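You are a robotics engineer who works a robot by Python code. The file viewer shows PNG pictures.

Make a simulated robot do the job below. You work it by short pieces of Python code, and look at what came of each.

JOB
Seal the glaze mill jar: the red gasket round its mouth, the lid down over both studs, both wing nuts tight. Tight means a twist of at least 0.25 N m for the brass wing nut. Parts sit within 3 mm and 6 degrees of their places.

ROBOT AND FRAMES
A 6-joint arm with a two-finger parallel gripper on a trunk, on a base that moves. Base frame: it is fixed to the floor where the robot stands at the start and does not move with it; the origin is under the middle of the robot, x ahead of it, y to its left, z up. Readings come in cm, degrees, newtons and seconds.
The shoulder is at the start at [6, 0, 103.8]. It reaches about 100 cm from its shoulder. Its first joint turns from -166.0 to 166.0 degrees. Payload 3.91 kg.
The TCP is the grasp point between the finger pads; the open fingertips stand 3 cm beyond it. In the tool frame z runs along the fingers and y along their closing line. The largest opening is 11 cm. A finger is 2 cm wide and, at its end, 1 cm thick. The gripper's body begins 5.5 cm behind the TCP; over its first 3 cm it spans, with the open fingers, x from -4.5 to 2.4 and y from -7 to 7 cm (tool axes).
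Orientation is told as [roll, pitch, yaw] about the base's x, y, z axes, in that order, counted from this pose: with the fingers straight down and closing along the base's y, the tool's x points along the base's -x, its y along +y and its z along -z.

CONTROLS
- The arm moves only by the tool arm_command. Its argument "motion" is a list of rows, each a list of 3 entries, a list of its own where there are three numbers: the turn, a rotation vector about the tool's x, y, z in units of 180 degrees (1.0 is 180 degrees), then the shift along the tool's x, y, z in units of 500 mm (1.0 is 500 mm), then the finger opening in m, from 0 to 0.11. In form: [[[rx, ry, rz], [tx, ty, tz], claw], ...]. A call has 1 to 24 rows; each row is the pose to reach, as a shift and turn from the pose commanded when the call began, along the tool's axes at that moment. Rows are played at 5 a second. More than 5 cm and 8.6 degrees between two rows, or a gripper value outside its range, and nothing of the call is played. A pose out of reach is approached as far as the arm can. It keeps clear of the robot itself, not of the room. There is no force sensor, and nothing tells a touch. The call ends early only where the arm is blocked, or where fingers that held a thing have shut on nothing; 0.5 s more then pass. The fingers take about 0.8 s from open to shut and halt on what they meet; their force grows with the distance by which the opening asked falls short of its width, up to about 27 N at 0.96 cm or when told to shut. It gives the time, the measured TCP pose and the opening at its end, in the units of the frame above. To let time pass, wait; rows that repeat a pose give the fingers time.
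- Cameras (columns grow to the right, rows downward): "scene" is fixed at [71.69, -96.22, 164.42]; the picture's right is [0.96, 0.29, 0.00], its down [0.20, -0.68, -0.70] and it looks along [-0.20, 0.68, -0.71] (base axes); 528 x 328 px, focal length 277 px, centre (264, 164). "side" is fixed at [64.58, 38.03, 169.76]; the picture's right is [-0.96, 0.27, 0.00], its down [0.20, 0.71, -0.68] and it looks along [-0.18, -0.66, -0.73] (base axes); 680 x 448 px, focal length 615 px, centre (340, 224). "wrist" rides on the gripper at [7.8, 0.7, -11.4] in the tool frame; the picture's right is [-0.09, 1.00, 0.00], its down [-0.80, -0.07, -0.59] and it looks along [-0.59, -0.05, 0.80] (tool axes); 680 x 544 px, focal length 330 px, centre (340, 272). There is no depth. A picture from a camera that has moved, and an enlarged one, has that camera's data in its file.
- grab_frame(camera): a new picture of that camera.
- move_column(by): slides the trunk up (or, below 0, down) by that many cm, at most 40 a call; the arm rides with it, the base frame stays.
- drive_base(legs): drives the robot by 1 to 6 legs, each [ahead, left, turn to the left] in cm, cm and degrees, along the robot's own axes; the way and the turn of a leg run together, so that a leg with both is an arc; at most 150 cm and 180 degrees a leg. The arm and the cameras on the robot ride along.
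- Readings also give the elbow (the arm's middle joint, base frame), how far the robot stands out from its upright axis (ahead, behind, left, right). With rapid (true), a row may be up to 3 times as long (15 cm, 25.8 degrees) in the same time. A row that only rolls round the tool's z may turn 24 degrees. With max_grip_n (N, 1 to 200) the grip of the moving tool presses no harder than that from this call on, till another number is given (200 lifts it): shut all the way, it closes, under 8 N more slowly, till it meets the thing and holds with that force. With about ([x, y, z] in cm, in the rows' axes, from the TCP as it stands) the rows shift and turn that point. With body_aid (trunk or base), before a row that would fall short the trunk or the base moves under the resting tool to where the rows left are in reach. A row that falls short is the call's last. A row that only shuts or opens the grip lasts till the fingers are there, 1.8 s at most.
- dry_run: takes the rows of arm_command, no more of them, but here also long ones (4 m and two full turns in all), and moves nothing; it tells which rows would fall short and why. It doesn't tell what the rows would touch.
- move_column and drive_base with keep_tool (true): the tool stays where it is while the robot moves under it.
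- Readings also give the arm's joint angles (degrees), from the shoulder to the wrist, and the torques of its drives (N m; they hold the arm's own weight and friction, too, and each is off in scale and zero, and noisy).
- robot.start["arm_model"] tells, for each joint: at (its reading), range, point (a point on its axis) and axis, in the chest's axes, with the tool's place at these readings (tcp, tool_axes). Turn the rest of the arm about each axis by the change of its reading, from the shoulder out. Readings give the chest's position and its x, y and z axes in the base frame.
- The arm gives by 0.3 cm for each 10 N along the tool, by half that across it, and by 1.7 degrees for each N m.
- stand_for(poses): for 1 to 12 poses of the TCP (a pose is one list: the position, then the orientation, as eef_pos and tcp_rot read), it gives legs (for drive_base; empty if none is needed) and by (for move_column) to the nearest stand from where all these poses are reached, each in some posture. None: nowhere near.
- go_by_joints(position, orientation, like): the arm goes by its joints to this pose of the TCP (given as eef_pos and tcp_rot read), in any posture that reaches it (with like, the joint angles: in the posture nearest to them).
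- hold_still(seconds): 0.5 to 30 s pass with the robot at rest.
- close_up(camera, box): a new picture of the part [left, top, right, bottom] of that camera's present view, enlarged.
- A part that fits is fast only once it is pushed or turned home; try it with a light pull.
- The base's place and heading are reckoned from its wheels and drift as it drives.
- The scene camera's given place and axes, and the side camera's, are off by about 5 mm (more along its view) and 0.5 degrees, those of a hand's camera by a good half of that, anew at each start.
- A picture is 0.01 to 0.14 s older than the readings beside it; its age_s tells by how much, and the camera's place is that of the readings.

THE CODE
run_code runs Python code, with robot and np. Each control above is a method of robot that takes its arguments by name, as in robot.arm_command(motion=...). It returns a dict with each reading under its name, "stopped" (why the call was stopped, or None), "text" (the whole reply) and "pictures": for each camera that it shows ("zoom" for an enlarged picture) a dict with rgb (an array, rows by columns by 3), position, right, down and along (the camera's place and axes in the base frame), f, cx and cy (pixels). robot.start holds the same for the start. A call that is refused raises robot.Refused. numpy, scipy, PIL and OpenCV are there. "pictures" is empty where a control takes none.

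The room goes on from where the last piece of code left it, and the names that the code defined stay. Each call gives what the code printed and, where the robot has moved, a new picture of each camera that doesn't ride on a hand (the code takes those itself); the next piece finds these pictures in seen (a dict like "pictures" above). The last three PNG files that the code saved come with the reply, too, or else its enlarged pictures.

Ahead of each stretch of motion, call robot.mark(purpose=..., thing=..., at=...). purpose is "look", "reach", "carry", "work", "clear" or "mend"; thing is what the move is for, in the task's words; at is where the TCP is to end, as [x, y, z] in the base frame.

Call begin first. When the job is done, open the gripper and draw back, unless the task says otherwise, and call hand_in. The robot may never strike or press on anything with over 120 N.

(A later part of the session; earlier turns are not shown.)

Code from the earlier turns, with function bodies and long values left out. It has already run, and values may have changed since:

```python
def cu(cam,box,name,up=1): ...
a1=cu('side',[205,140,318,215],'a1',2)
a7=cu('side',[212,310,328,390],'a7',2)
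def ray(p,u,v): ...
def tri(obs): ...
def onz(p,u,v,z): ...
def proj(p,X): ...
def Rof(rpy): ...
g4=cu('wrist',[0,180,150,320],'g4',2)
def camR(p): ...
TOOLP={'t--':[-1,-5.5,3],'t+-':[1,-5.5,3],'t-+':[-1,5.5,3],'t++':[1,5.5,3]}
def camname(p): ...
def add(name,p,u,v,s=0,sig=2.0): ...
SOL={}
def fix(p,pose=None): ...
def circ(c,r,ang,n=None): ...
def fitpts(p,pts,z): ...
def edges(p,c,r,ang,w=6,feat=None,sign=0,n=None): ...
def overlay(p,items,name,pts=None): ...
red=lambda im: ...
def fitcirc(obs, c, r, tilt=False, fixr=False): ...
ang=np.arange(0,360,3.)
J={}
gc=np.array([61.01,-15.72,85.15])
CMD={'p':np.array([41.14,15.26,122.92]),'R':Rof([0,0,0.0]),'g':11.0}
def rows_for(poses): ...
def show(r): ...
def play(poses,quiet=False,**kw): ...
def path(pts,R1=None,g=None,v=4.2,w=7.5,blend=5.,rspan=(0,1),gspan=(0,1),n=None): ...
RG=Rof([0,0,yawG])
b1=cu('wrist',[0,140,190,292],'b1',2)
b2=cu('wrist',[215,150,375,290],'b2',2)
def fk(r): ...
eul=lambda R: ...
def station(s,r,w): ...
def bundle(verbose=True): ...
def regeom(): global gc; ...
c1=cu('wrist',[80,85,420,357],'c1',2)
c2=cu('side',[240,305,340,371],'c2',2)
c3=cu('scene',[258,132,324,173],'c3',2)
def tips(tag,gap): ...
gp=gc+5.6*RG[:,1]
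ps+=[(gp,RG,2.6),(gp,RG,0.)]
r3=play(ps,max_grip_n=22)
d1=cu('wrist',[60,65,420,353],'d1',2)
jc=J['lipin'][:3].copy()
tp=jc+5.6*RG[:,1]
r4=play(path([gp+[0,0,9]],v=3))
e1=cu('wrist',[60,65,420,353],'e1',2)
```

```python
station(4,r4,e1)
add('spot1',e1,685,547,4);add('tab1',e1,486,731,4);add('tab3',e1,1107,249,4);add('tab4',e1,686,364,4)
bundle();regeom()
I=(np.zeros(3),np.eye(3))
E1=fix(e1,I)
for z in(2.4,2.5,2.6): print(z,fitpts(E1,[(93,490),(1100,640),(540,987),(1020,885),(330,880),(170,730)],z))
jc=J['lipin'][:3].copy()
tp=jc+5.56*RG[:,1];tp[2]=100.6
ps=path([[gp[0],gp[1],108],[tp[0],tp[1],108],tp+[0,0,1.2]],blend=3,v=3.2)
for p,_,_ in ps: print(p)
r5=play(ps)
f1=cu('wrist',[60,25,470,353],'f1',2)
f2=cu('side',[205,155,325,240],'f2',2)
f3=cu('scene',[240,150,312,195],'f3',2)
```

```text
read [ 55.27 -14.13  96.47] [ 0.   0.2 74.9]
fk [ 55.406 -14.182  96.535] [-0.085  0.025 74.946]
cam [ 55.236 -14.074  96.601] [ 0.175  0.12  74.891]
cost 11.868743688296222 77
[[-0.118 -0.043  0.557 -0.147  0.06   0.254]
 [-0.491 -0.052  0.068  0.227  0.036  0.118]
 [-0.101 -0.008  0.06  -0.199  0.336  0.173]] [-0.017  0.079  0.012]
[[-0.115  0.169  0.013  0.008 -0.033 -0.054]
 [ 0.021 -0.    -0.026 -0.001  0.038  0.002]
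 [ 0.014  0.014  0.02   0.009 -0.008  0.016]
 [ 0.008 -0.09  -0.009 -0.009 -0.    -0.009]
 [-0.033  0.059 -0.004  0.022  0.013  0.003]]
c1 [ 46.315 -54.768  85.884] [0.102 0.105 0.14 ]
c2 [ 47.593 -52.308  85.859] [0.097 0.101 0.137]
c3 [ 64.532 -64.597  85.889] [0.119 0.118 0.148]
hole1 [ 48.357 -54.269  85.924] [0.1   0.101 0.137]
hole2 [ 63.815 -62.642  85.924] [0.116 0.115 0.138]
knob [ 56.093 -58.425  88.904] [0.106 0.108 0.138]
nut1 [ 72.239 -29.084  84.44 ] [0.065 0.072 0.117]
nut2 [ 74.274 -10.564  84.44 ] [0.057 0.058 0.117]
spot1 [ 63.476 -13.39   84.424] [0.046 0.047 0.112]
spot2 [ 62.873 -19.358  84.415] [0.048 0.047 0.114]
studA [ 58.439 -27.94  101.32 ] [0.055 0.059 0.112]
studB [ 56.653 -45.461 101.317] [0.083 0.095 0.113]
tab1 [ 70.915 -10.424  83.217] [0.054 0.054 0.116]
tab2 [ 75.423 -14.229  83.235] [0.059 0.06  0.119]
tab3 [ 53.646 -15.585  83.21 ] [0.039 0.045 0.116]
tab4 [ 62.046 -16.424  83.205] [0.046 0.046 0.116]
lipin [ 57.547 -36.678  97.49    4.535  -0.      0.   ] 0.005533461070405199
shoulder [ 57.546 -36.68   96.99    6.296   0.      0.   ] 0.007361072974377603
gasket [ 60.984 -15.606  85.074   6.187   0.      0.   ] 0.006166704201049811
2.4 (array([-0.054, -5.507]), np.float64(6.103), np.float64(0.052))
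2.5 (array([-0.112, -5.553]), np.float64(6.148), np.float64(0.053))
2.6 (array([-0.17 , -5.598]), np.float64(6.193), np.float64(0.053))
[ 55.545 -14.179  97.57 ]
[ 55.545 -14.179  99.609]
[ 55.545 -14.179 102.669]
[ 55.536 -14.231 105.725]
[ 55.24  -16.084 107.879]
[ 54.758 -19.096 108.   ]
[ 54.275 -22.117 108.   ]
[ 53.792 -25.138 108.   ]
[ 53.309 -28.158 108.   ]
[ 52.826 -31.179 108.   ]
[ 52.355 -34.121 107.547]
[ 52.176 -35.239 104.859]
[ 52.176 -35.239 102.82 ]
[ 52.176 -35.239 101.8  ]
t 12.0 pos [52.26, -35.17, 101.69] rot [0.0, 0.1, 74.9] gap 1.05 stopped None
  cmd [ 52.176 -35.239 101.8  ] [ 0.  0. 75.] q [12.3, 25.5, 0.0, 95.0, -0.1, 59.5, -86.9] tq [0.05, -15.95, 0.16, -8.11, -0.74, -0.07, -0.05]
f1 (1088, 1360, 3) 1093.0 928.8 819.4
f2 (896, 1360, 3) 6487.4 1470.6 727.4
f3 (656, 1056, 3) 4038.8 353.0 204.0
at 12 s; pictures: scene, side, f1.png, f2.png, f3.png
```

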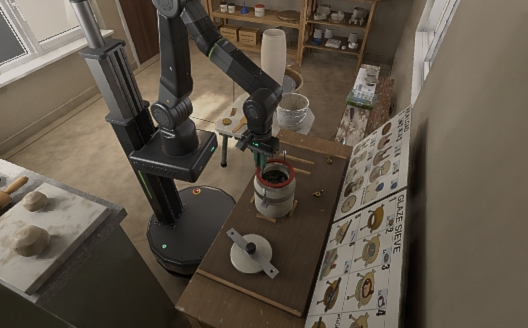

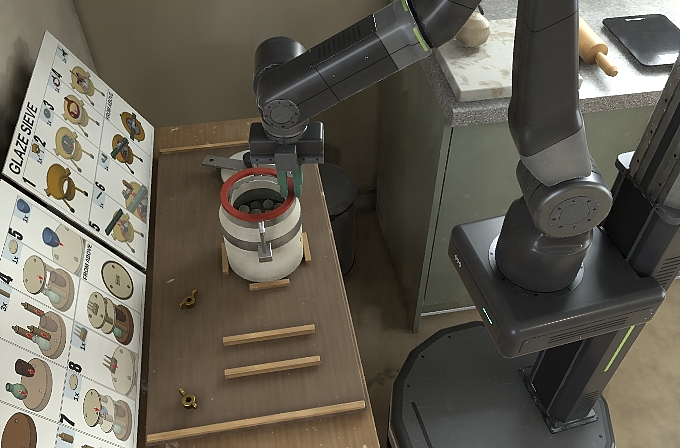

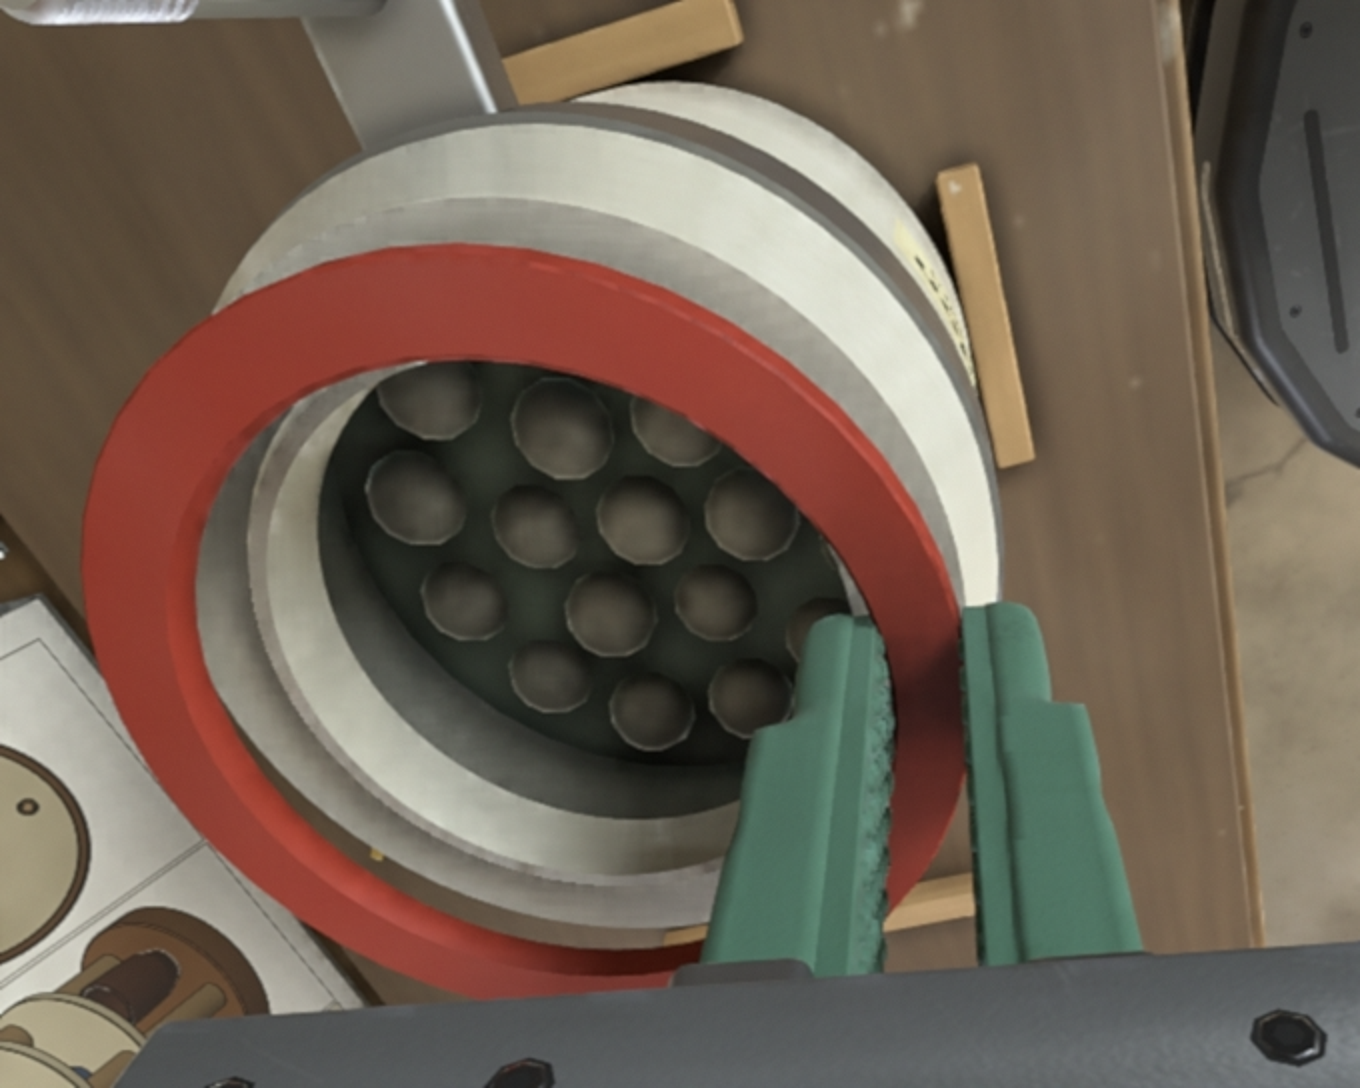

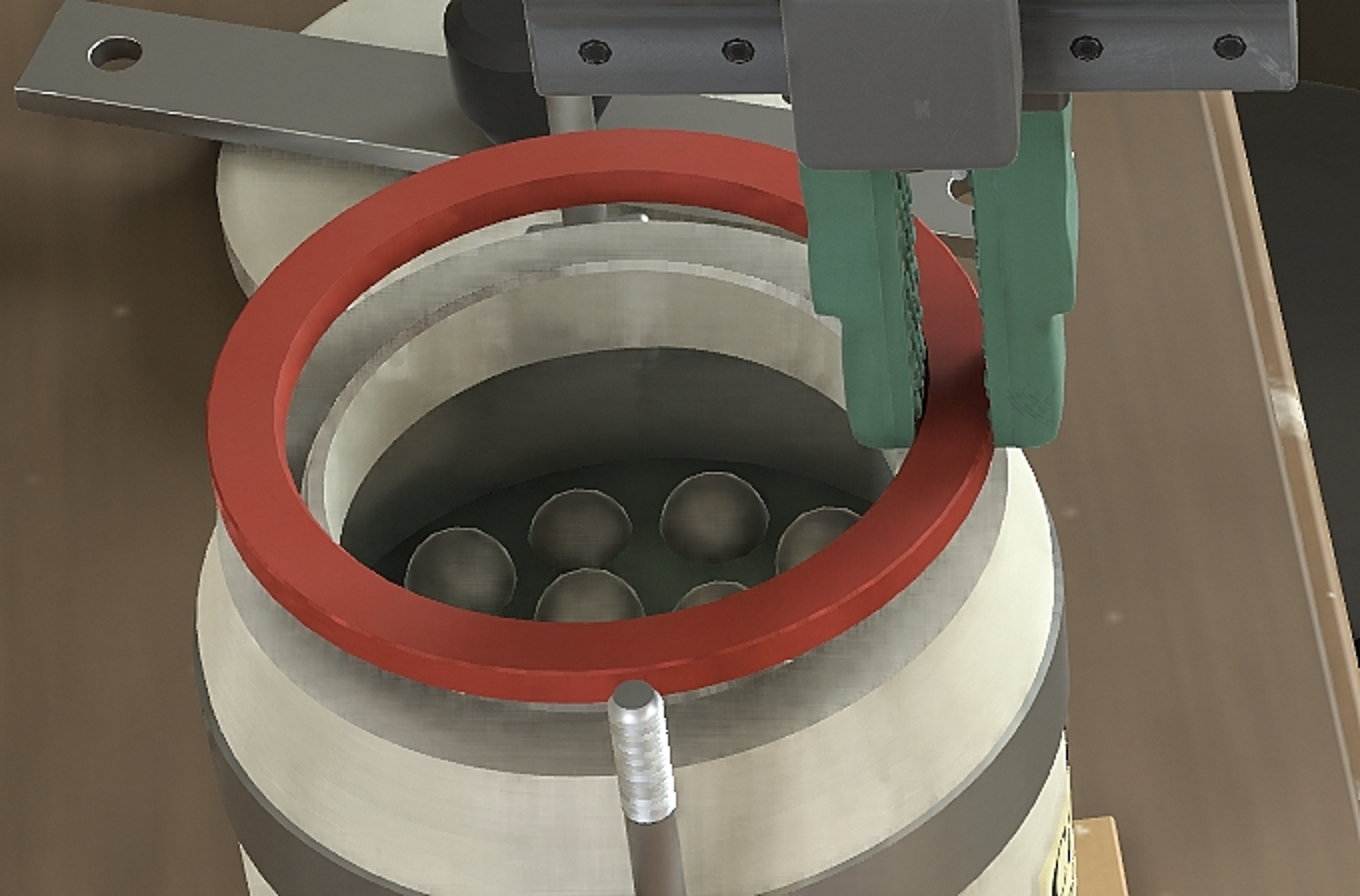

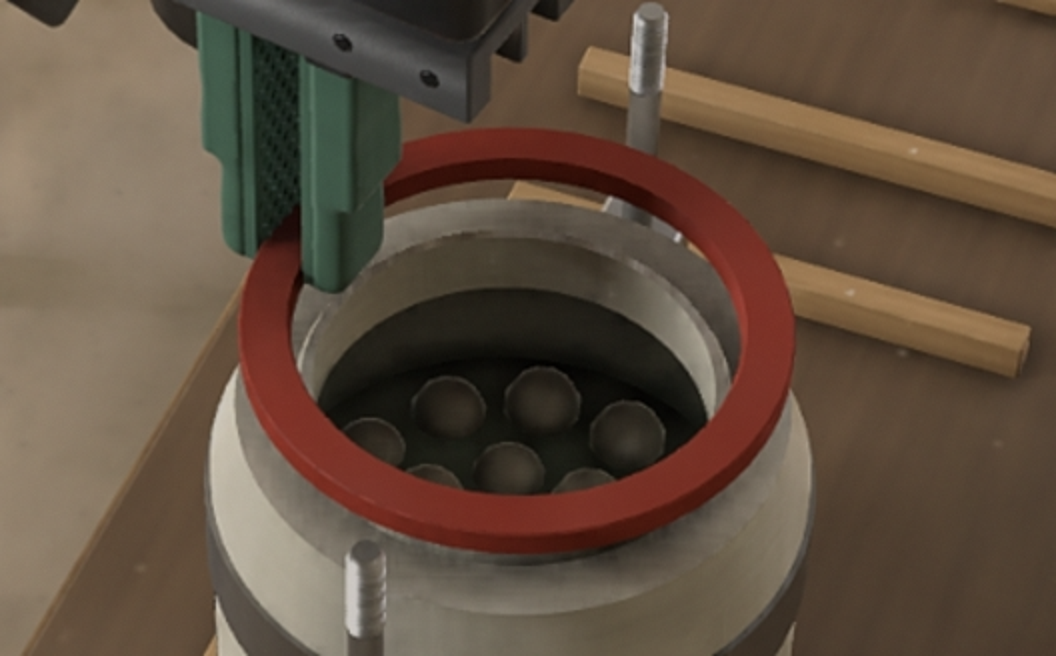

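```python
def ringfit(ps_,pc_,c,excl=None):
    far_s=np.arange(185,345,2.);far_c=np.arange(25,180 if excl is None else 135,2.)
    if excl is not None: far_s=np.arange(240,345,2.)
    r=6.187;n=None
    for it in range(3):
        x,e=fitcirc([(ps_,edges(ps_,c,r,far_s,w=14,feat=red,sign=-1,n=n)),(pc_,edges(pc_,c,r,far_c,w=12,feat=red,sign=-1,n=n))],c,r,fixr=True);c=x[:3]
    c2_=c.copy()
    for it in range(3):
        x2,e2=fitcirc([(ps_,edges(ps_,c2_,5.11,np.arange(10,150,2.),w=10,feat=red,sign=1)),(pc_,edges(pc_,c2_,5.11,np.arange(205,360,2.),w=8,feat=red,sign=1))],c2_,5.11,fixr=True);c2_=x2[:3]
    print('outer',x,e,'inner',x2,e2);return (c+c2_)/2
F2,F3=fix(f2),fix(f3)
rc=ringfit(F2,F3,np.array([jc[0],jc[1],99.3]),1)
print(rc-jc)
overlay(F2,[circ(rc,6.187,ang),circ(rc,5.11,ang),circ(rc-[0,0,.65],6.187,ang),circ(rc-[0,0,.65],5.11,ang)],'o1')
station(5,r5,f1)
add('v++',f1,963,607,5);add('v++',f3,253,257,5);add('v--',f2,912,446,5,3);add('v-+',f2,996,445,5,3)
add('blk',f1,955,187,5);add('blk',b1,747,24,1);add('blk',g4,30,104,0)
bundle(False);print(SOL['S'][5][0],eul(SOL['S'][5][1]))
```

```text
outer [ 57.525 -36.506  99.275   6.187   0.     -0.   ] 0.006263929554131131 inner [ 57.512 -36.506  99.327   5.11    0.      0.   ] 0.008880501429448628
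[-0.028  0.172  1.811]
read [ 52.26 -35.17 101.69] [ 0.   0.1 74.9]
fk [ 52.179 -35.278 101.66 ] [ 0.044  0.055 74.935]
cam [ 52.139 -35.172 101.823] [ 0.126  0.043 74.9  ]
[ 52.167 -35.205 101.818] [ 0.059  0.07  74.906]
at 12 s; pictures: o1.png
```

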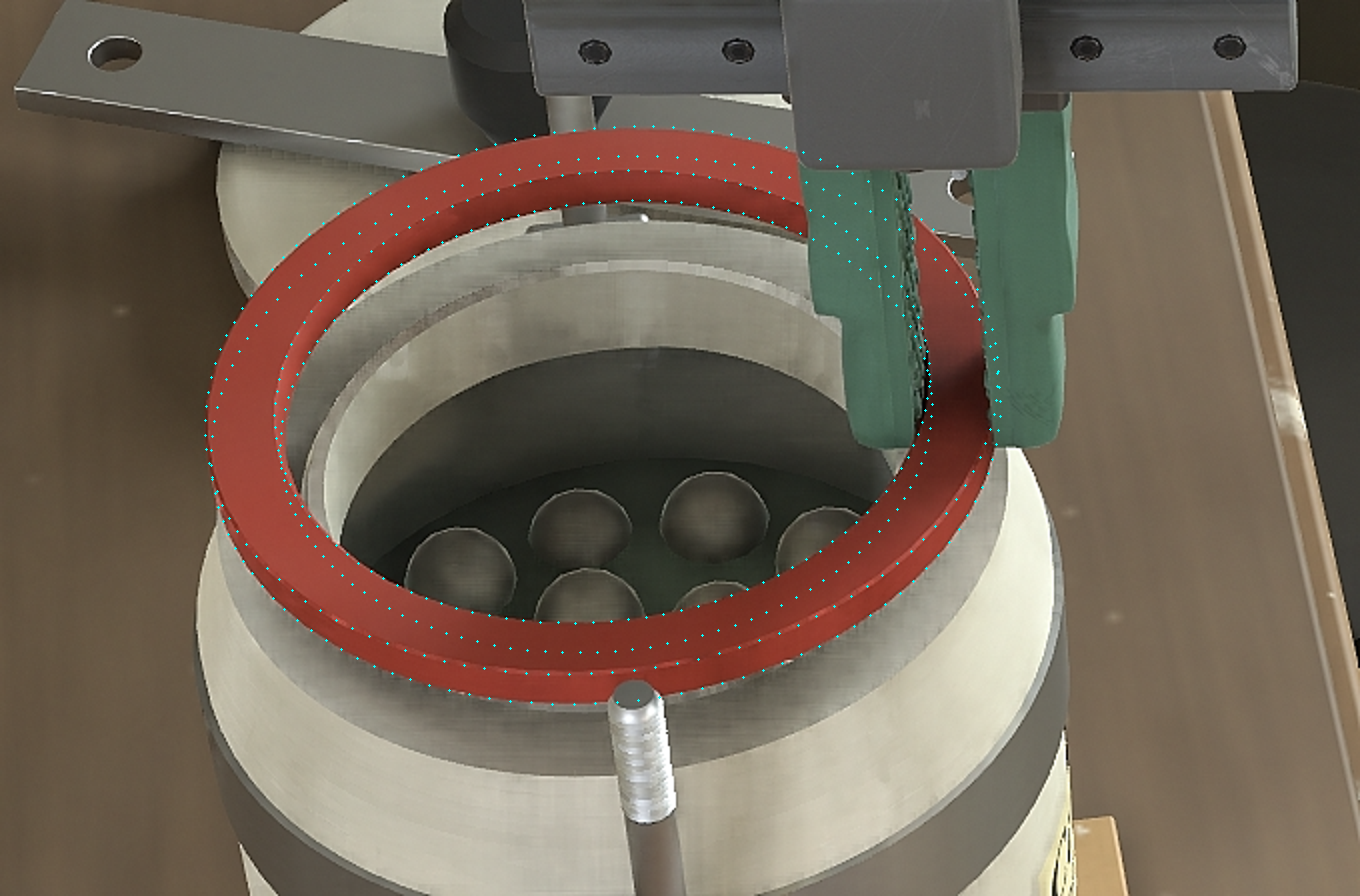

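```python
tp=CMD['p']+[0.03,-0.16,-1.28]
r6=play(path([tp+[0,0,.6],tp],v=.5,blend=.3))
f2=cu('side',[205,155,325,240],'f2',2)
f3=cu('scene',[240,150,312,195],'f3',2)
regeom();jc=J['lipin'][:3].copy()
rc=ringfit(fix(f2),fix(f3),np.array([jc[0],jc[1],98.02]),1);print(rc-jc)
if np.hypot(*(rc-jc)[:2])<.13:
    robot.mark(purpose='clear',thing='red gasket',at=[float(a) for a in tp+[0,0,6]])
    r7=play([(tp,RG,2.2)])
    f1=cu('wrist',[60,25,470,353],'f1',2)
    f2=cu('side',[205,155,325,240],'f2',2)
    f3=cu('scene',[240,150,312,195],'f3',2)
    rc=ringfit(fix(f2),fix(f3),np.array([jc[0],jc[1],97.63]),1);print(rc-jc)
```

```text
t 13.1 pos [52.24, -35.45, 100.45] rot [-0.1, 0.1, 74.9] gap 1.05 stopped None
  cmd [ 52.206 -35.399 100.52 ] [ 0.  0. 75.] q [12.4, 26.6, 0.0, 95.7, -0.1, 57.5, -87.1] tq [0.37, -13.57, -0.04, -6.35, -0.56, 0.0, -0.01]
f2 (896, 1360, 3) 6487.4 1470.6 727.4
f3 (656, 1056, 3) 4038.8 353.0 204.0
lipin [ 57.592 -36.717  97.416   4.539  -0.     -0.   ] 0.008174758182916797
shoulder [ 57.592 -36.717  96.918   6.303   0.      0.   ] 0.009368983300420908
gasket [ 61.007 -15.593  85.031   6.192   0.      0.   ] 0.009513229351056918
outer [ 57.699 -36.717  97.932   6.187   0.     -0.   ] 0.005684080699595473 inner [ 57.671 -36.733  97.96    5.11    0.      0.   ] 0.01365696514045478
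[ 0.092 -0.008  0.53 ]
t 13.9 pos [52.13, -35.41, 100.39] rot [-0.1, 0.1, 74.9] gap 2.25 stopped None
  cmd [ 52.206 -35.399 100.52 ] [ 0.  0. 75.] q [12.4, 26.6, 0.0, 95.8, 0.0, 57.4, -87.1] tq [-0.21, -15.53, 0.19, -7.4, -0.8, -0.01, 0.01]
f1 (1088, 1360, 3) 1093.0 928.8 819.4
f2 (896, 1360, 3) 6487.4 1470.6 727.4
f3 (656, 1056, 3) 4038.8 353.0 204.0
outer [ 57.608 -36.735  97.57    6.187   0.      0.   ] 0.005877730491133715 inner [ 57.609 -36.749  97.642   5.11    0.      0.   ] 0.03824667816079108
[ 0.016 -0.025  0.19 ]
at 14 s; pictures: scene, side, f1.png, f2.png, f3.png
```

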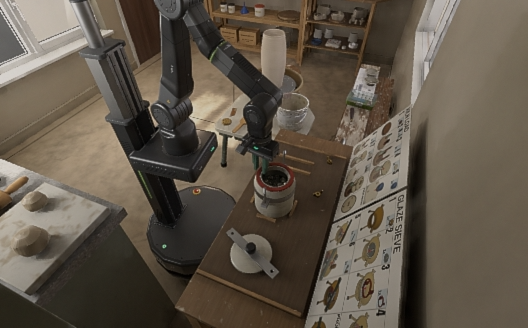

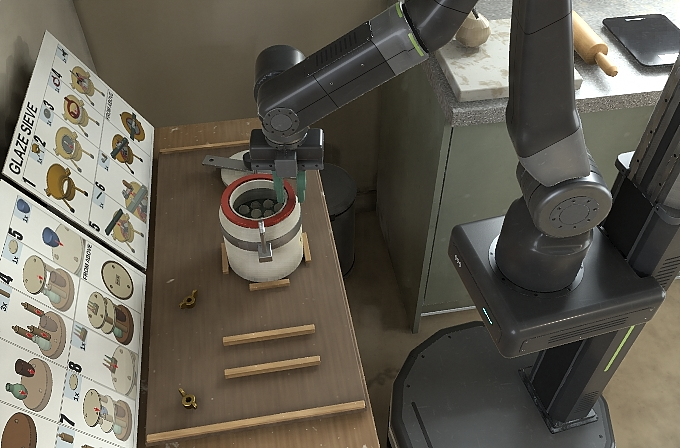

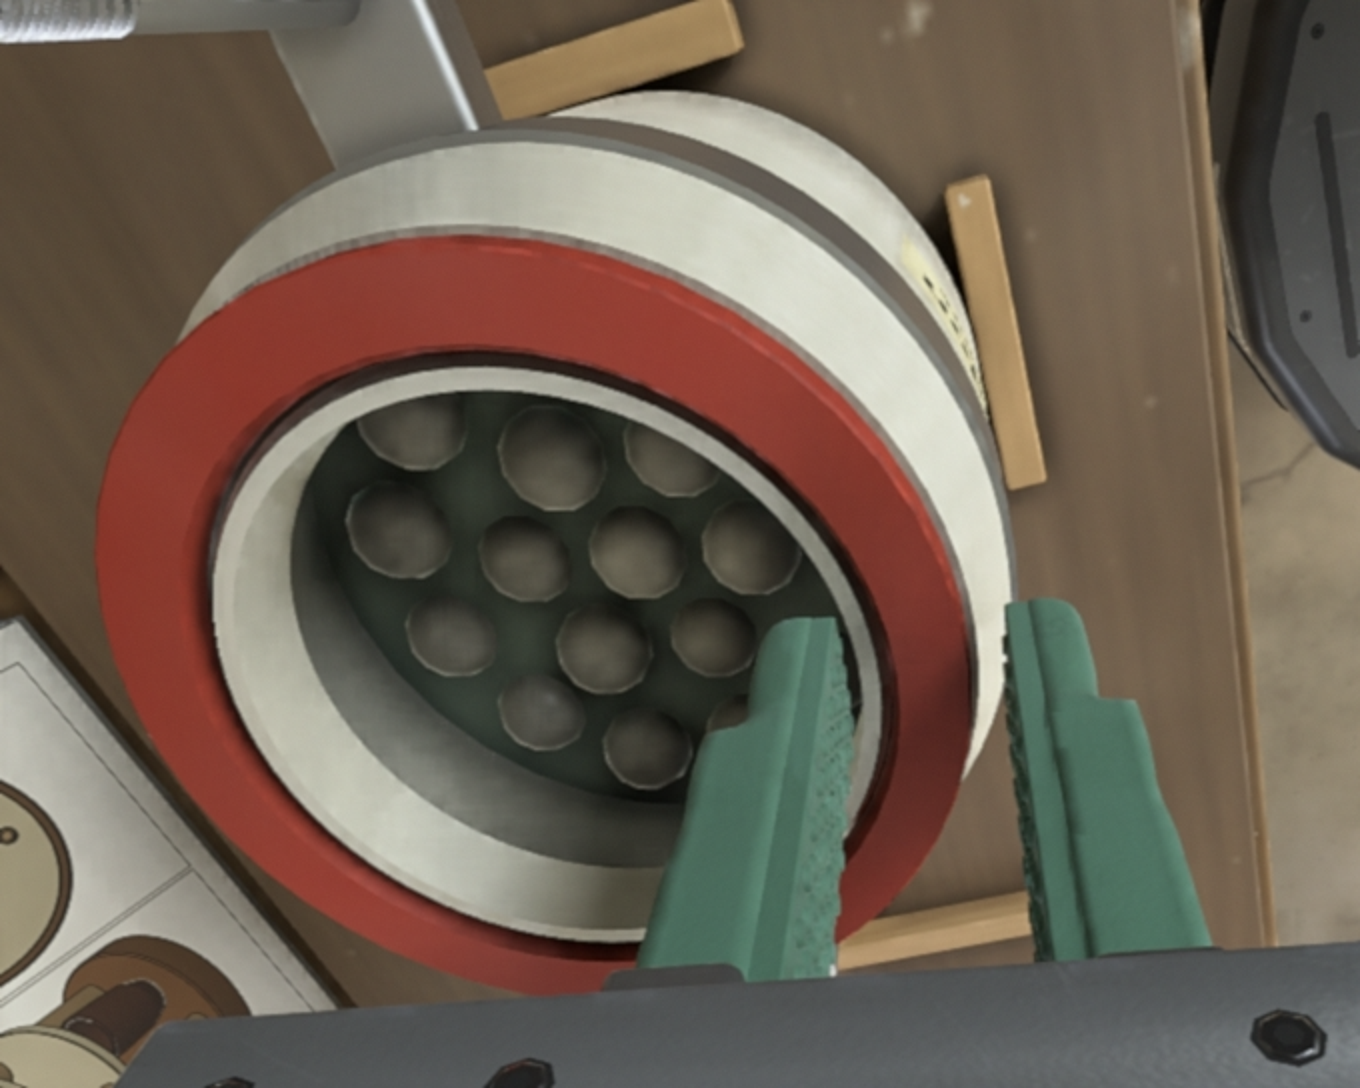

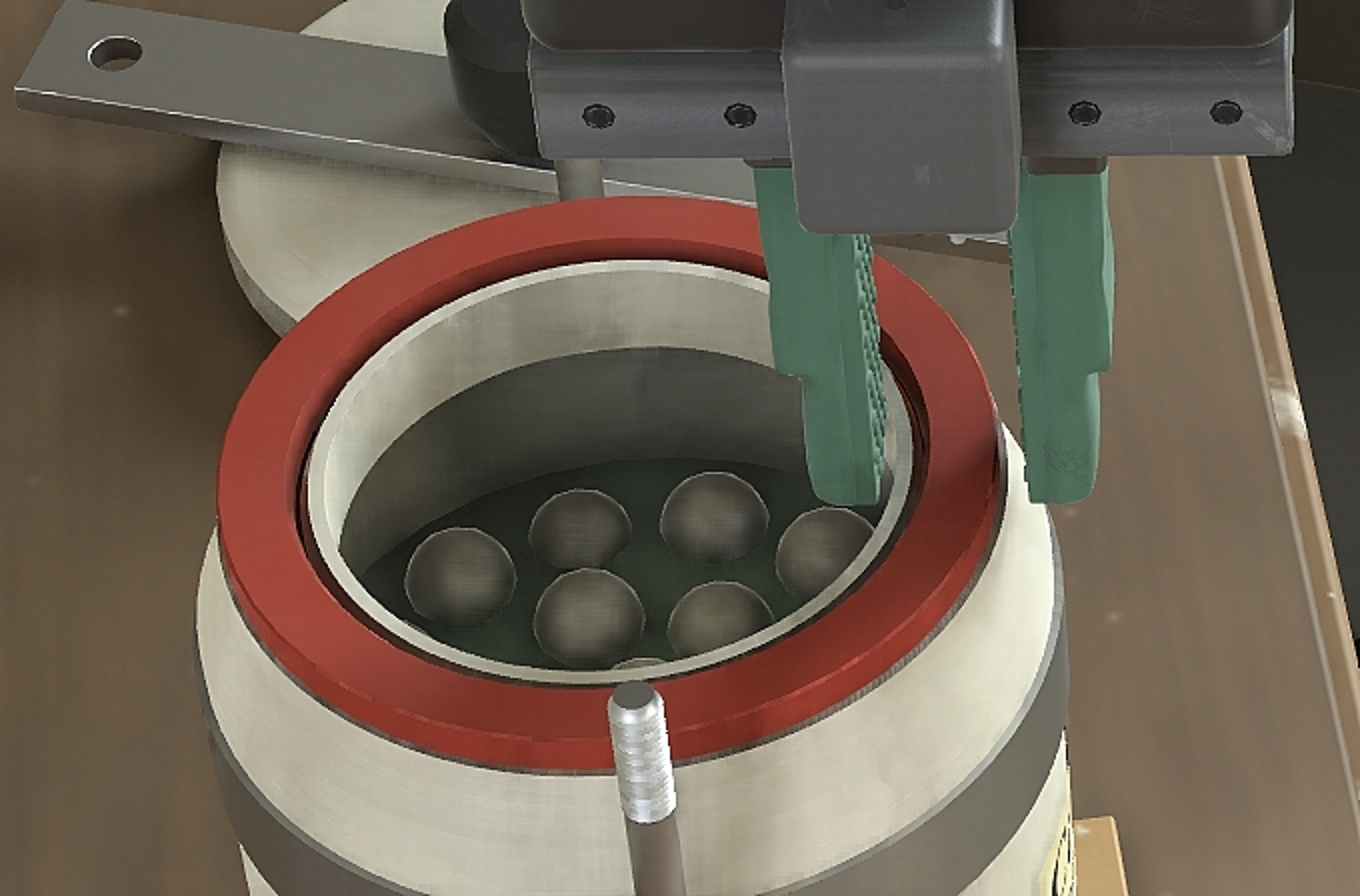

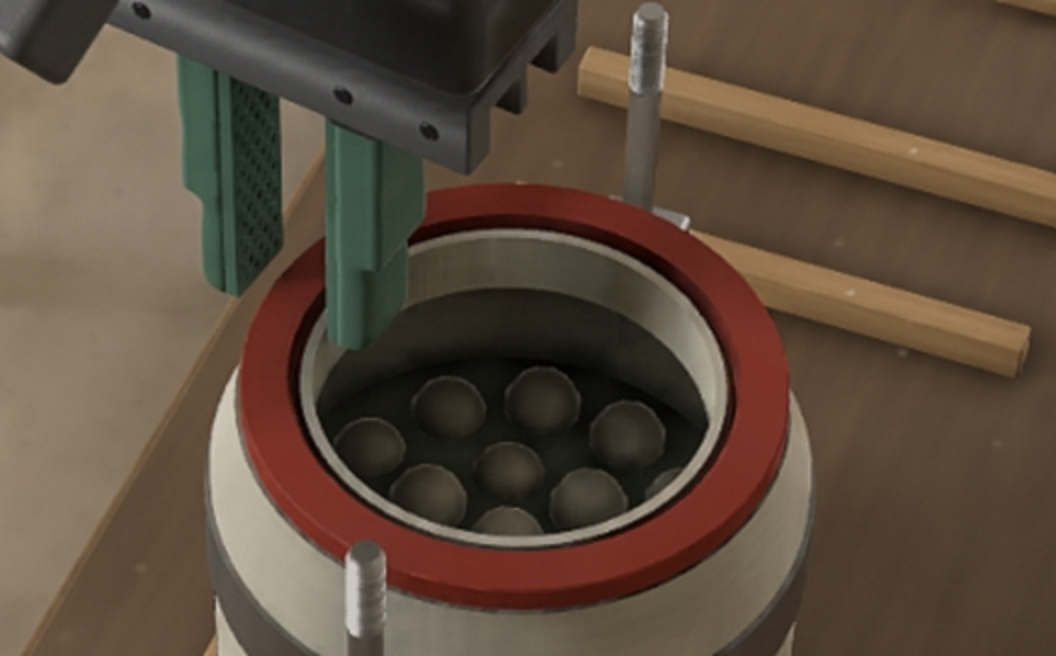

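```python
X=SOL['X'];lc=(X['hole1']+X['hole2'])/2;d=X['hole1']-X['hole2'];yawL=np.degrees(np.arctan2(d[1],d[0]))-90
d=X['studA']-X['studB'];yawS=np.degrees(np.arctan2(d[1],d[0]))-90
print(lc,X['knob'],yawL,yawS)
RL=Rof([0,0,yawL])
lp=np.array([lc[0],lc[1],lc[2]+3.4])
robot.mark(purpose='reach',thing='lid',at=[float(a) for a in lp])
p0=CMD['p']
ps=path([[p0[0],p0[1],107],[lp[0]-.5,lp[1]+.5,107],lp+[0,0,4]],RL,5.5,blend=5,v=3.8,rspan=(.15,.85),gspan=(.2,.8))
r8=play(ps)
h1=cu('wrist',[100,60,580,330],'h1',2)
h2=cu('scene',[210,215,305,280],'h2',2)
A1=fix(a1);k=X['knob']
overlay(A1,[circ(k,1.15,ang),circ(k-[0,0,.4],1.55,ang),circ(k-[0,0,1.8],1.55,ang),circ(k-[0,0,3],1.1,ang),circ(k-[0,0,3.8],6.38,ang),circ(k-[0,0,4.8],6.38,ang)],'o1')
```

```text
[ 56.164 -58.495  85.85 ] [ 56.17  -58.471  88.827] 61.60449435873599 -5.744102262676847
t 17.5 pos [56.2, -58.52, 93.18] rot [-0.1, -0.1, 61.7] gap 5.54 stopped None
  cmd [ 56.164 -58.495  93.25 ] [ 0.     0.    61.604] q [34.9, 49.0, 0.0, 70.2, 0.2, 60.6, -96.5] tq [-0.31, -24.7, 0.21, -7.56, -0.87, -0.1, 0.02]
h1 (1088, 1360, 3) 933.6 680.0 762.2
h2 (656, 1056, 3) 2796.0 593.6 -514.8
at 18 s; pictures: scene, side, h1.png, h2.png, o1.png
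```

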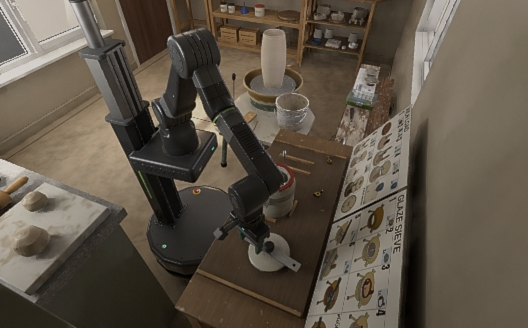

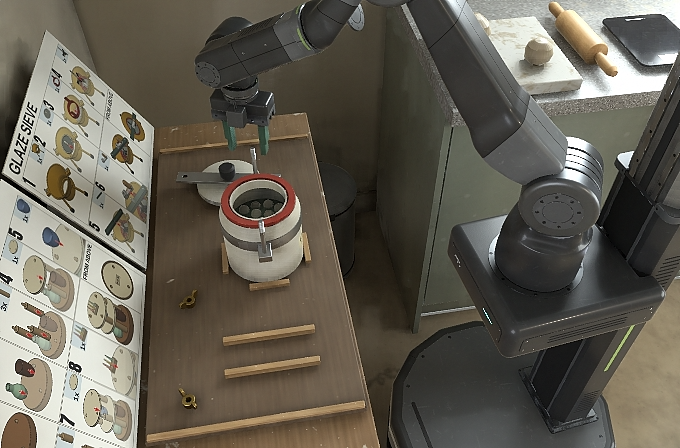

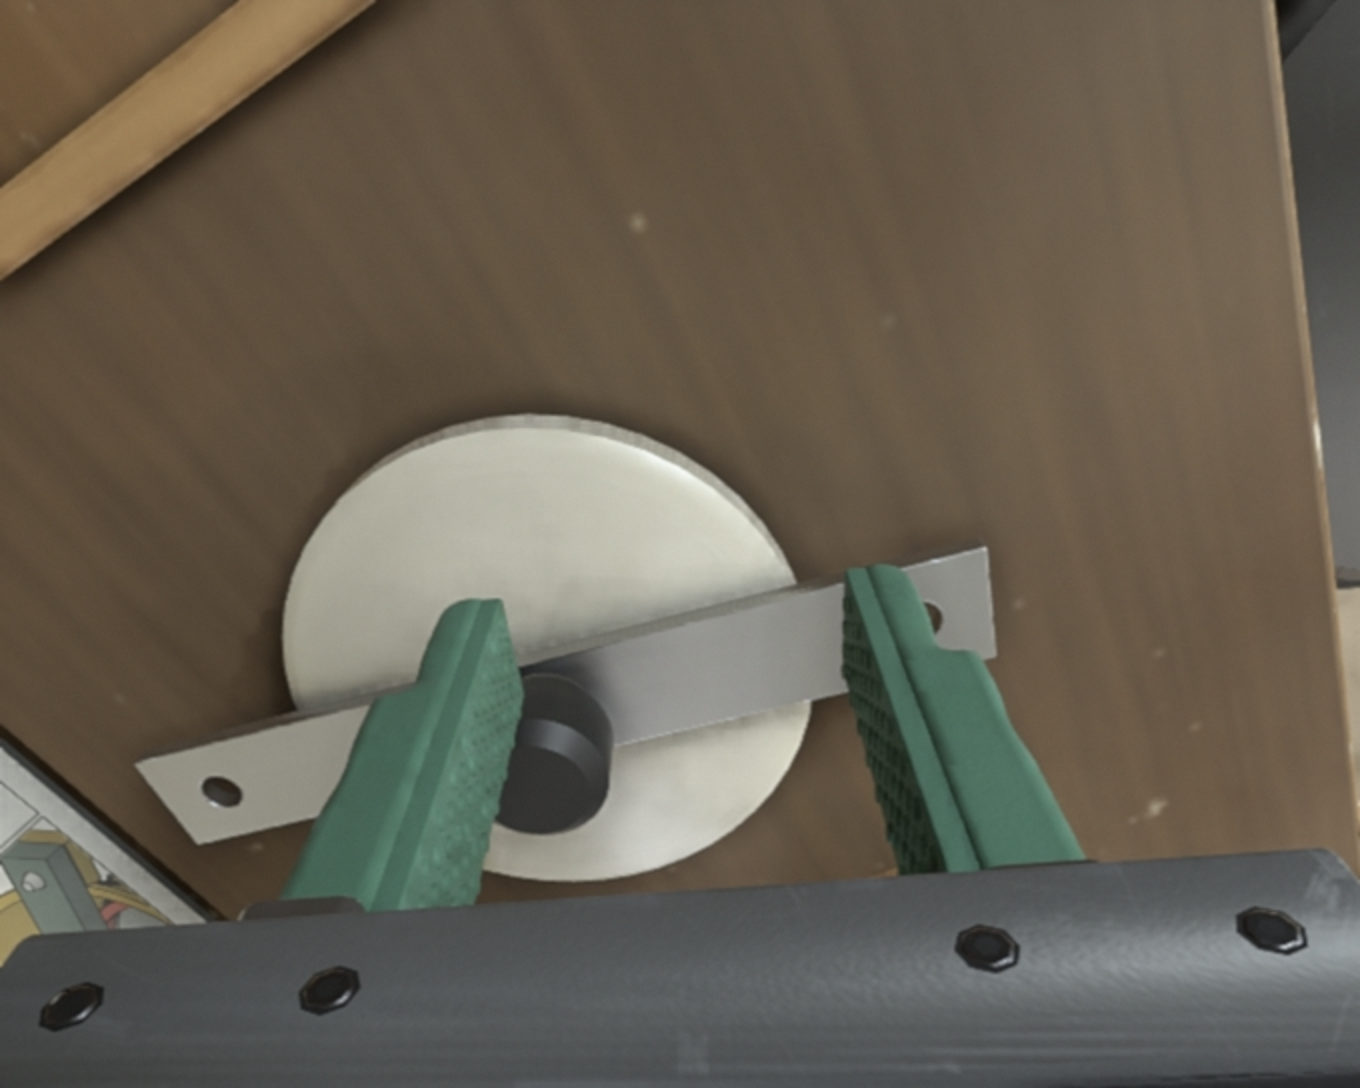

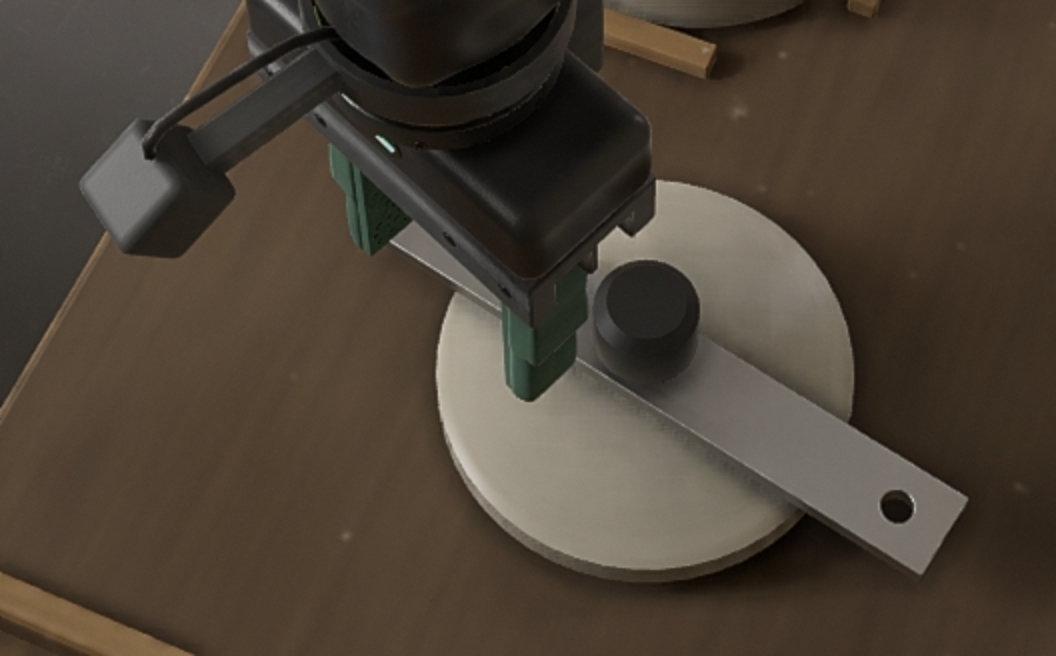

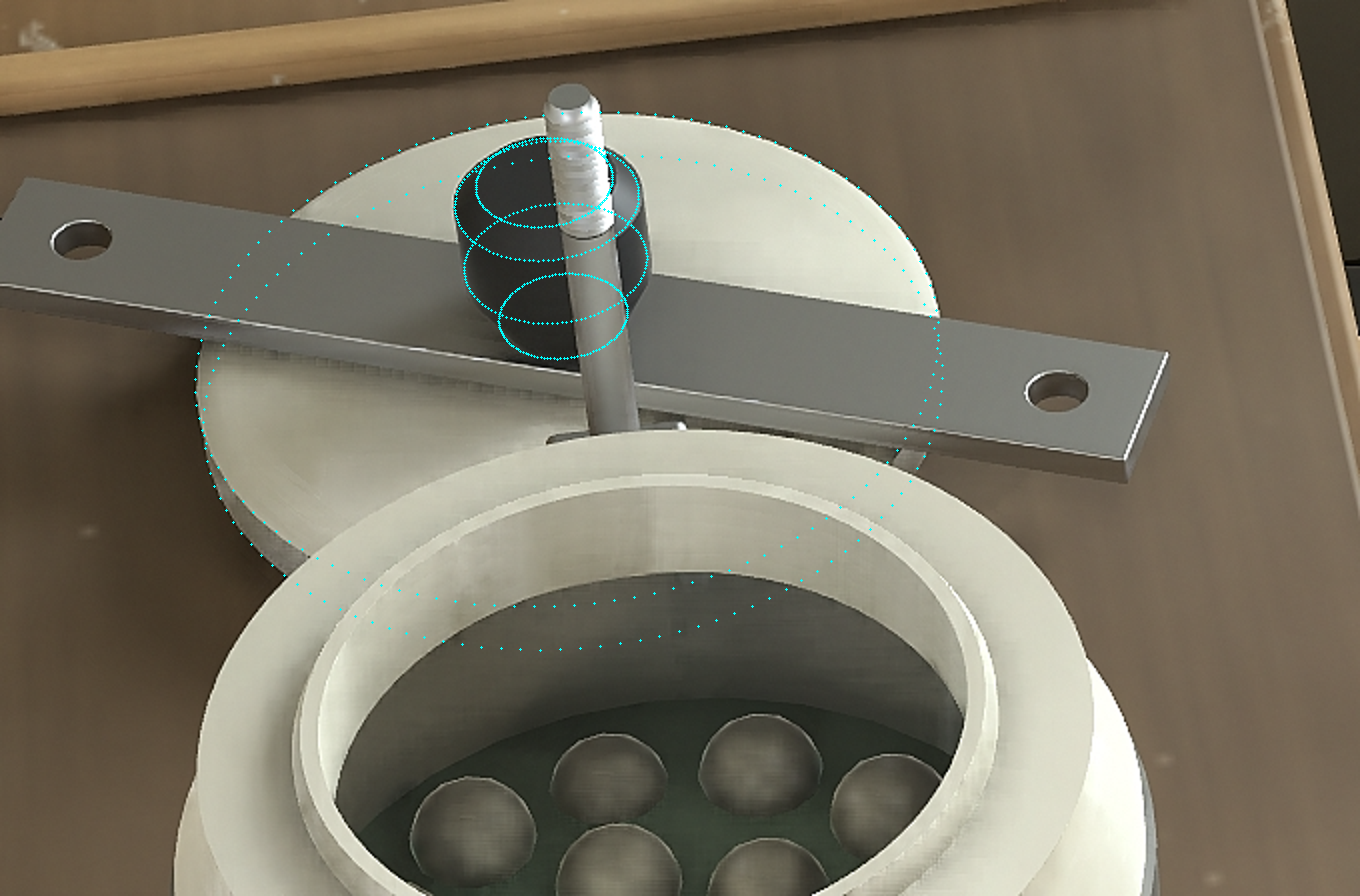

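```python
h3=cu('side',[168,125,290,210],'h3',2)
h4=cu('scene',[210,215,305,280],'h4',2)
h5=cu('side',[160,280,340,420],'h5',1)
print(np.abs(h4['rgb'].astype(float)-h2['rgb']).mean())
```

```text
h3 (896, 1360, 3) 6487.4 1850.0 1043.6
h4 (656, 1056, 3) 2796.0 593.6 -514.8
h5 (448, 680, 3) 1969.4 628.0 -179.2
0.7840201750739099
at 18 s; pictures: h3.png, h4.png, h5.png
```

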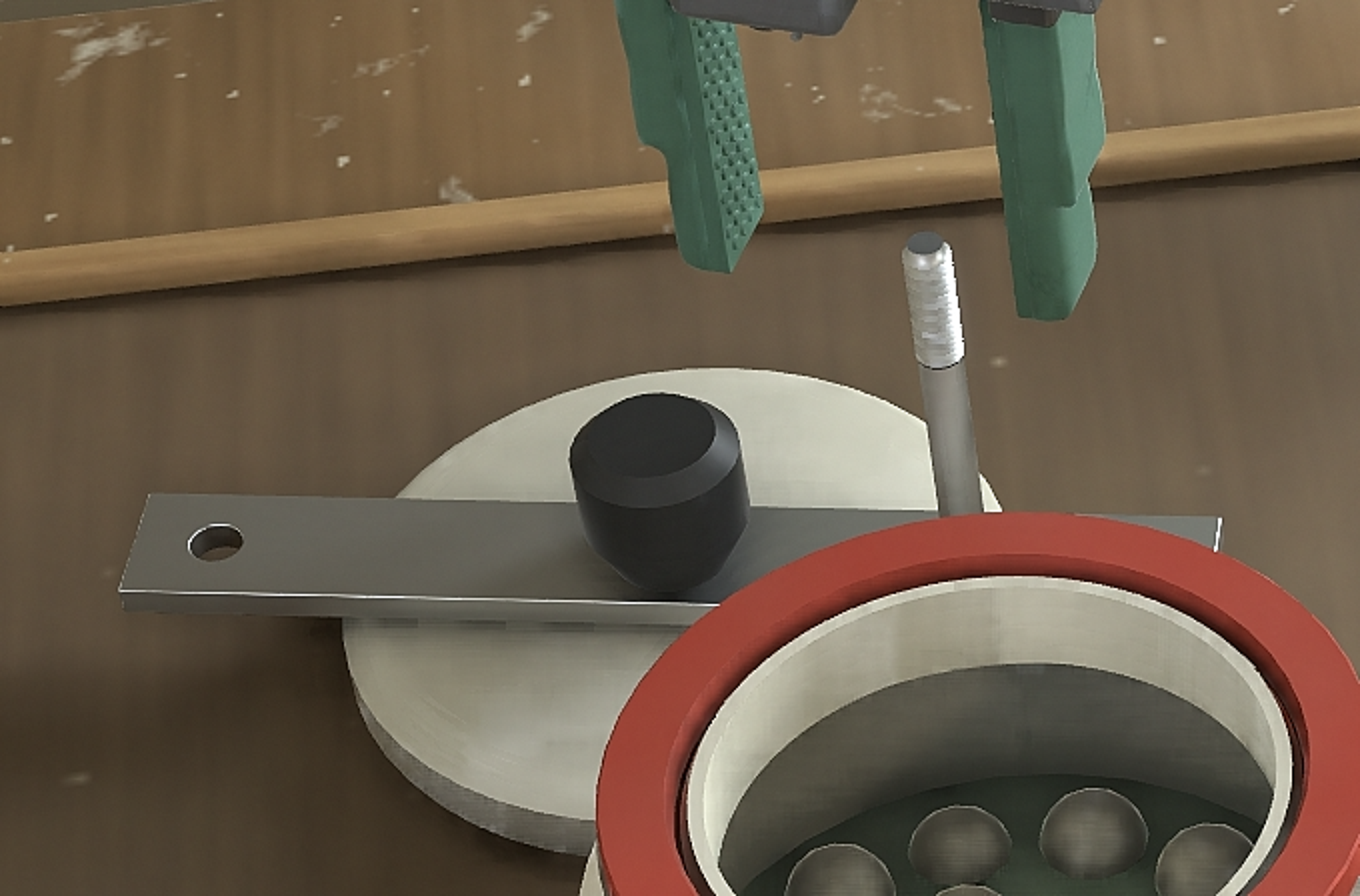

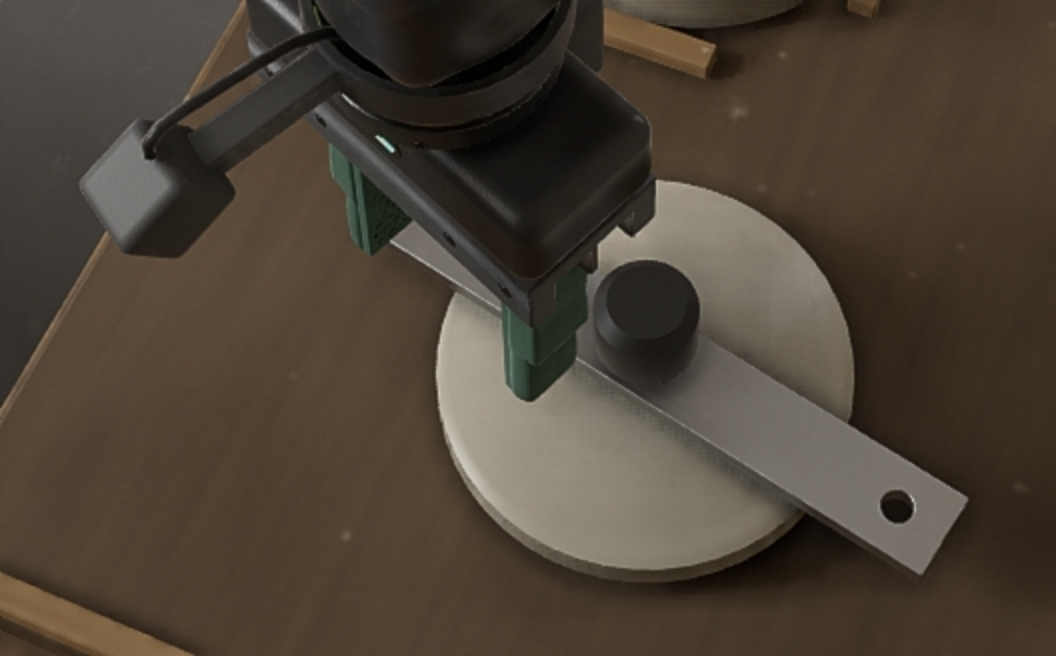

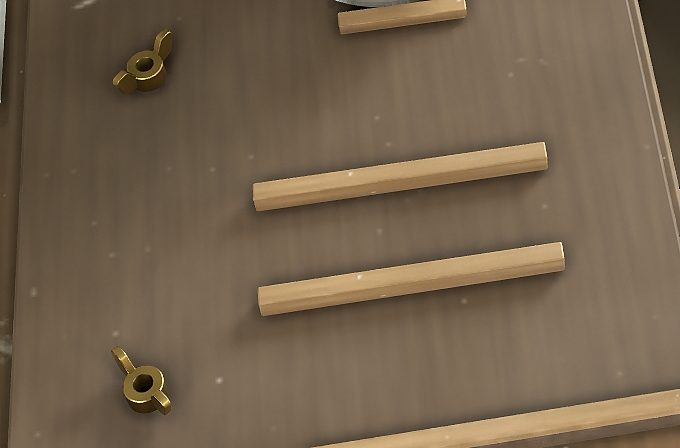

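```python
station(8,r8,h1)
tips('w',5.54)
add('w+-',h1,502,599,8);add('w++',h1,847,570,8);add('w--',h3,731,273,8,3);add('w+-',h3,765,210,8,3);add('w-+',h3,1018,316,8,3);add('w++',h4,371,255,8)
add('H2',h1,222,792,8);add('H2',h3,216,542);add('H2',h4,897,507)
add('K',h3,645,435);add('K',h4,647,299)
add('C1',h1,987,547,8);add('C1',h3,1222,518)
add('C3',h1,136,765,8);add('C3',h3,149,493);add('C3',h4,923,573)
add('C4',h1,198,845,8);add('C4',h3,120,591);add('C4',h4,968,499)
add('tab5',h1,638,222,8);add('tab5',h4,346,536);add('tab5',h3,998,361)
bundle();regeom();X=SOL['X']
d=X['C1']-X['C3'];print(np.degrees(np.arctan2(d[1],d[0]))-90,(X['C1']+X['C4'])/2);d=X['K']-X['H2'];print(np.degrees(np.arctan2(d[1],d[0]))-90)
print(SOL['S'][8][0],eul(SOL['S'][8][1]))
```

```text
read [ 56.2  -58.52  93.18] [-0.1 -0.1 61.7]
fk [ 56.218 -58.475  93.254] [-0.123 -0.209 61.786]
cam [ 55.98  -58.413  93.28 ] [ 0.191 -0.307 61.612]
cost 22.409468354065993 106
[[-0.086 -0.159  0.279 -0.008  0.069  0.26 ]
 [-0.504 -0.089  0.06   0.198  0.036  0.121]
 [-0.106 -0.021  0.057 -0.191  0.353  0.217]] [-0.02   0.083  0.005]
[[-0.103  0.17   0.013  0.011 -0.033 -0.054]
 [ 0.031 -0.009 -0.056  0.008  0.036 -0.005]
 [ 0.016  0.026 -0.005  0.013 -0.009  0.017]
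 [ 0.001 -0.08  -0.022 -0.007  0.003 -0.009]
 [-0.034  0.066 -0.009  0.024  0.016  0.005]
 [-0.054  0.017  0.096 -0.003  0.008 -0.006]
 [ 0.049 -0.029 -0.005 -0.006 -0.01  -0.019]]
C1 [ 50.893 -54.604  85.808] [0.059 0.064 0.116]
C3 [ 70.701 -60.803  85.866] [0.066 0.065 0.118]
C4 [ 71.519 -58.214  85.833] [0.065 0.066 0.118]
H2 [ 69.597 -59.067  85.854] [0.064 0.064 0.117]
K [ 61.314 -56.367  88.917] [0.063 0.071 0.118]
blk [ 49.905 -39.167  83.946] [0.049 0.064 0.129]
c1 [ 46.32  -54.755  85.834] [0.061 0.069 0.12 ]
c2 [ 47.598 -52.296  85.81 ] [0.058 0.067 0.119]
c3 [ 64.53  -64.587  85.837] [0.068 0.073 0.122]
hole1 [ 48.361 -54.258  85.873] [0.059 0.065 0.115]
hole2 [ 63.814 -62.633  85.873] [0.066 0.071 0.115]
knob [ 56.095 -58.422  88.847] [0.061 0.068 0.117]
nut1 [ 72.236 -29.076  84.408] [0.045 0.05  0.109]
nut2 [ 74.274 -10.561  84.409] [0.049 0.048 0.109]
spot1 [ 63.478 -13.38   84.403] [0.041 0.04  0.107]
spot2 [ 62.873 -19.347  84.39 ] [0.04  0.038 0.107]
studA [ 58.441 -27.956 101.264] [0.039 0.047 0.104]
studB [ 56.652 -45.48  101.259] [0.051 0.064 0.104]
tab1 [ 70.915 -10.416  83.193] [0.047 0.046 0.11 ]
tab2 [ 75.422 -14.224  83.206] [0.05  0.048 0.112]
tab3 [ 53.647 -15.569  83.19 ] [0.036 0.038 0.111]
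tab4 [ 62.048 -16.412  83.182] [0.04  0.038 0.11 ]
tab5 [ 53.895 -63.376  83.176] [0.064 0.062 0.123]
res scene 5 v++ [1.748 1.63 ]
lipin [ 57.549 -36.696  97.429   4.535  -0.      0.   ] 0.007831204012892279
shoulder [ 57.549 -36.696  96.931   6.296   0.      0.   ] 0.008800295478299525
gasket [ 60.985 -15.593  85.054   6.187   0.      0.   ] 0.009081528976703002
72.62320496870888 [ 61.206 -56.409  85.82 ]
71.94485745394127
[ 56.182 -58.498  93.233] [-0.022 -0.204 61.681]
at 18 s; pictures: none, as the robot has not moved
```

```python
yawL=72.5;RL=Rof([0,0,yawL]);lp=np.array([61.23,-56.40,85.85+3.4])
robot.mark(purpose='reach',thing='lid',at=[float(a) for a in lp])
r9=play(path([lp+[0,0,3.7]],RL,5.5,v=2))
h1b=cu('wrist',[100,60,580,330],'h1',2)
H=fix(h1b,(CMD['p'],CMD['R']))
overlay(H,[circ([lp[0],lp[1],88.87],1.15,ang),circ(X['H2'],.52,ang),X['C1'],X['C3']],'h1')
```

```text
t 18.7 pos [61.18, -56.41, 92.66] rot [0.2, 0.1, 72.7] gap 5.54 stopped None
  cmd [ 61.23 -56.4   92.95] [ 0.   0.  72.5] q [30.5, 52.3, 0.0, 64.4, -0.2, 63.5, -102.8] tq [-0.54, -25.29, 0.35, -7.94, -0.67, 0.01, -0.01]
h1 (1088, 1360, 3) 933.6 680.0 762.2
at 19 s; pictures: scene, side, h1.png
```

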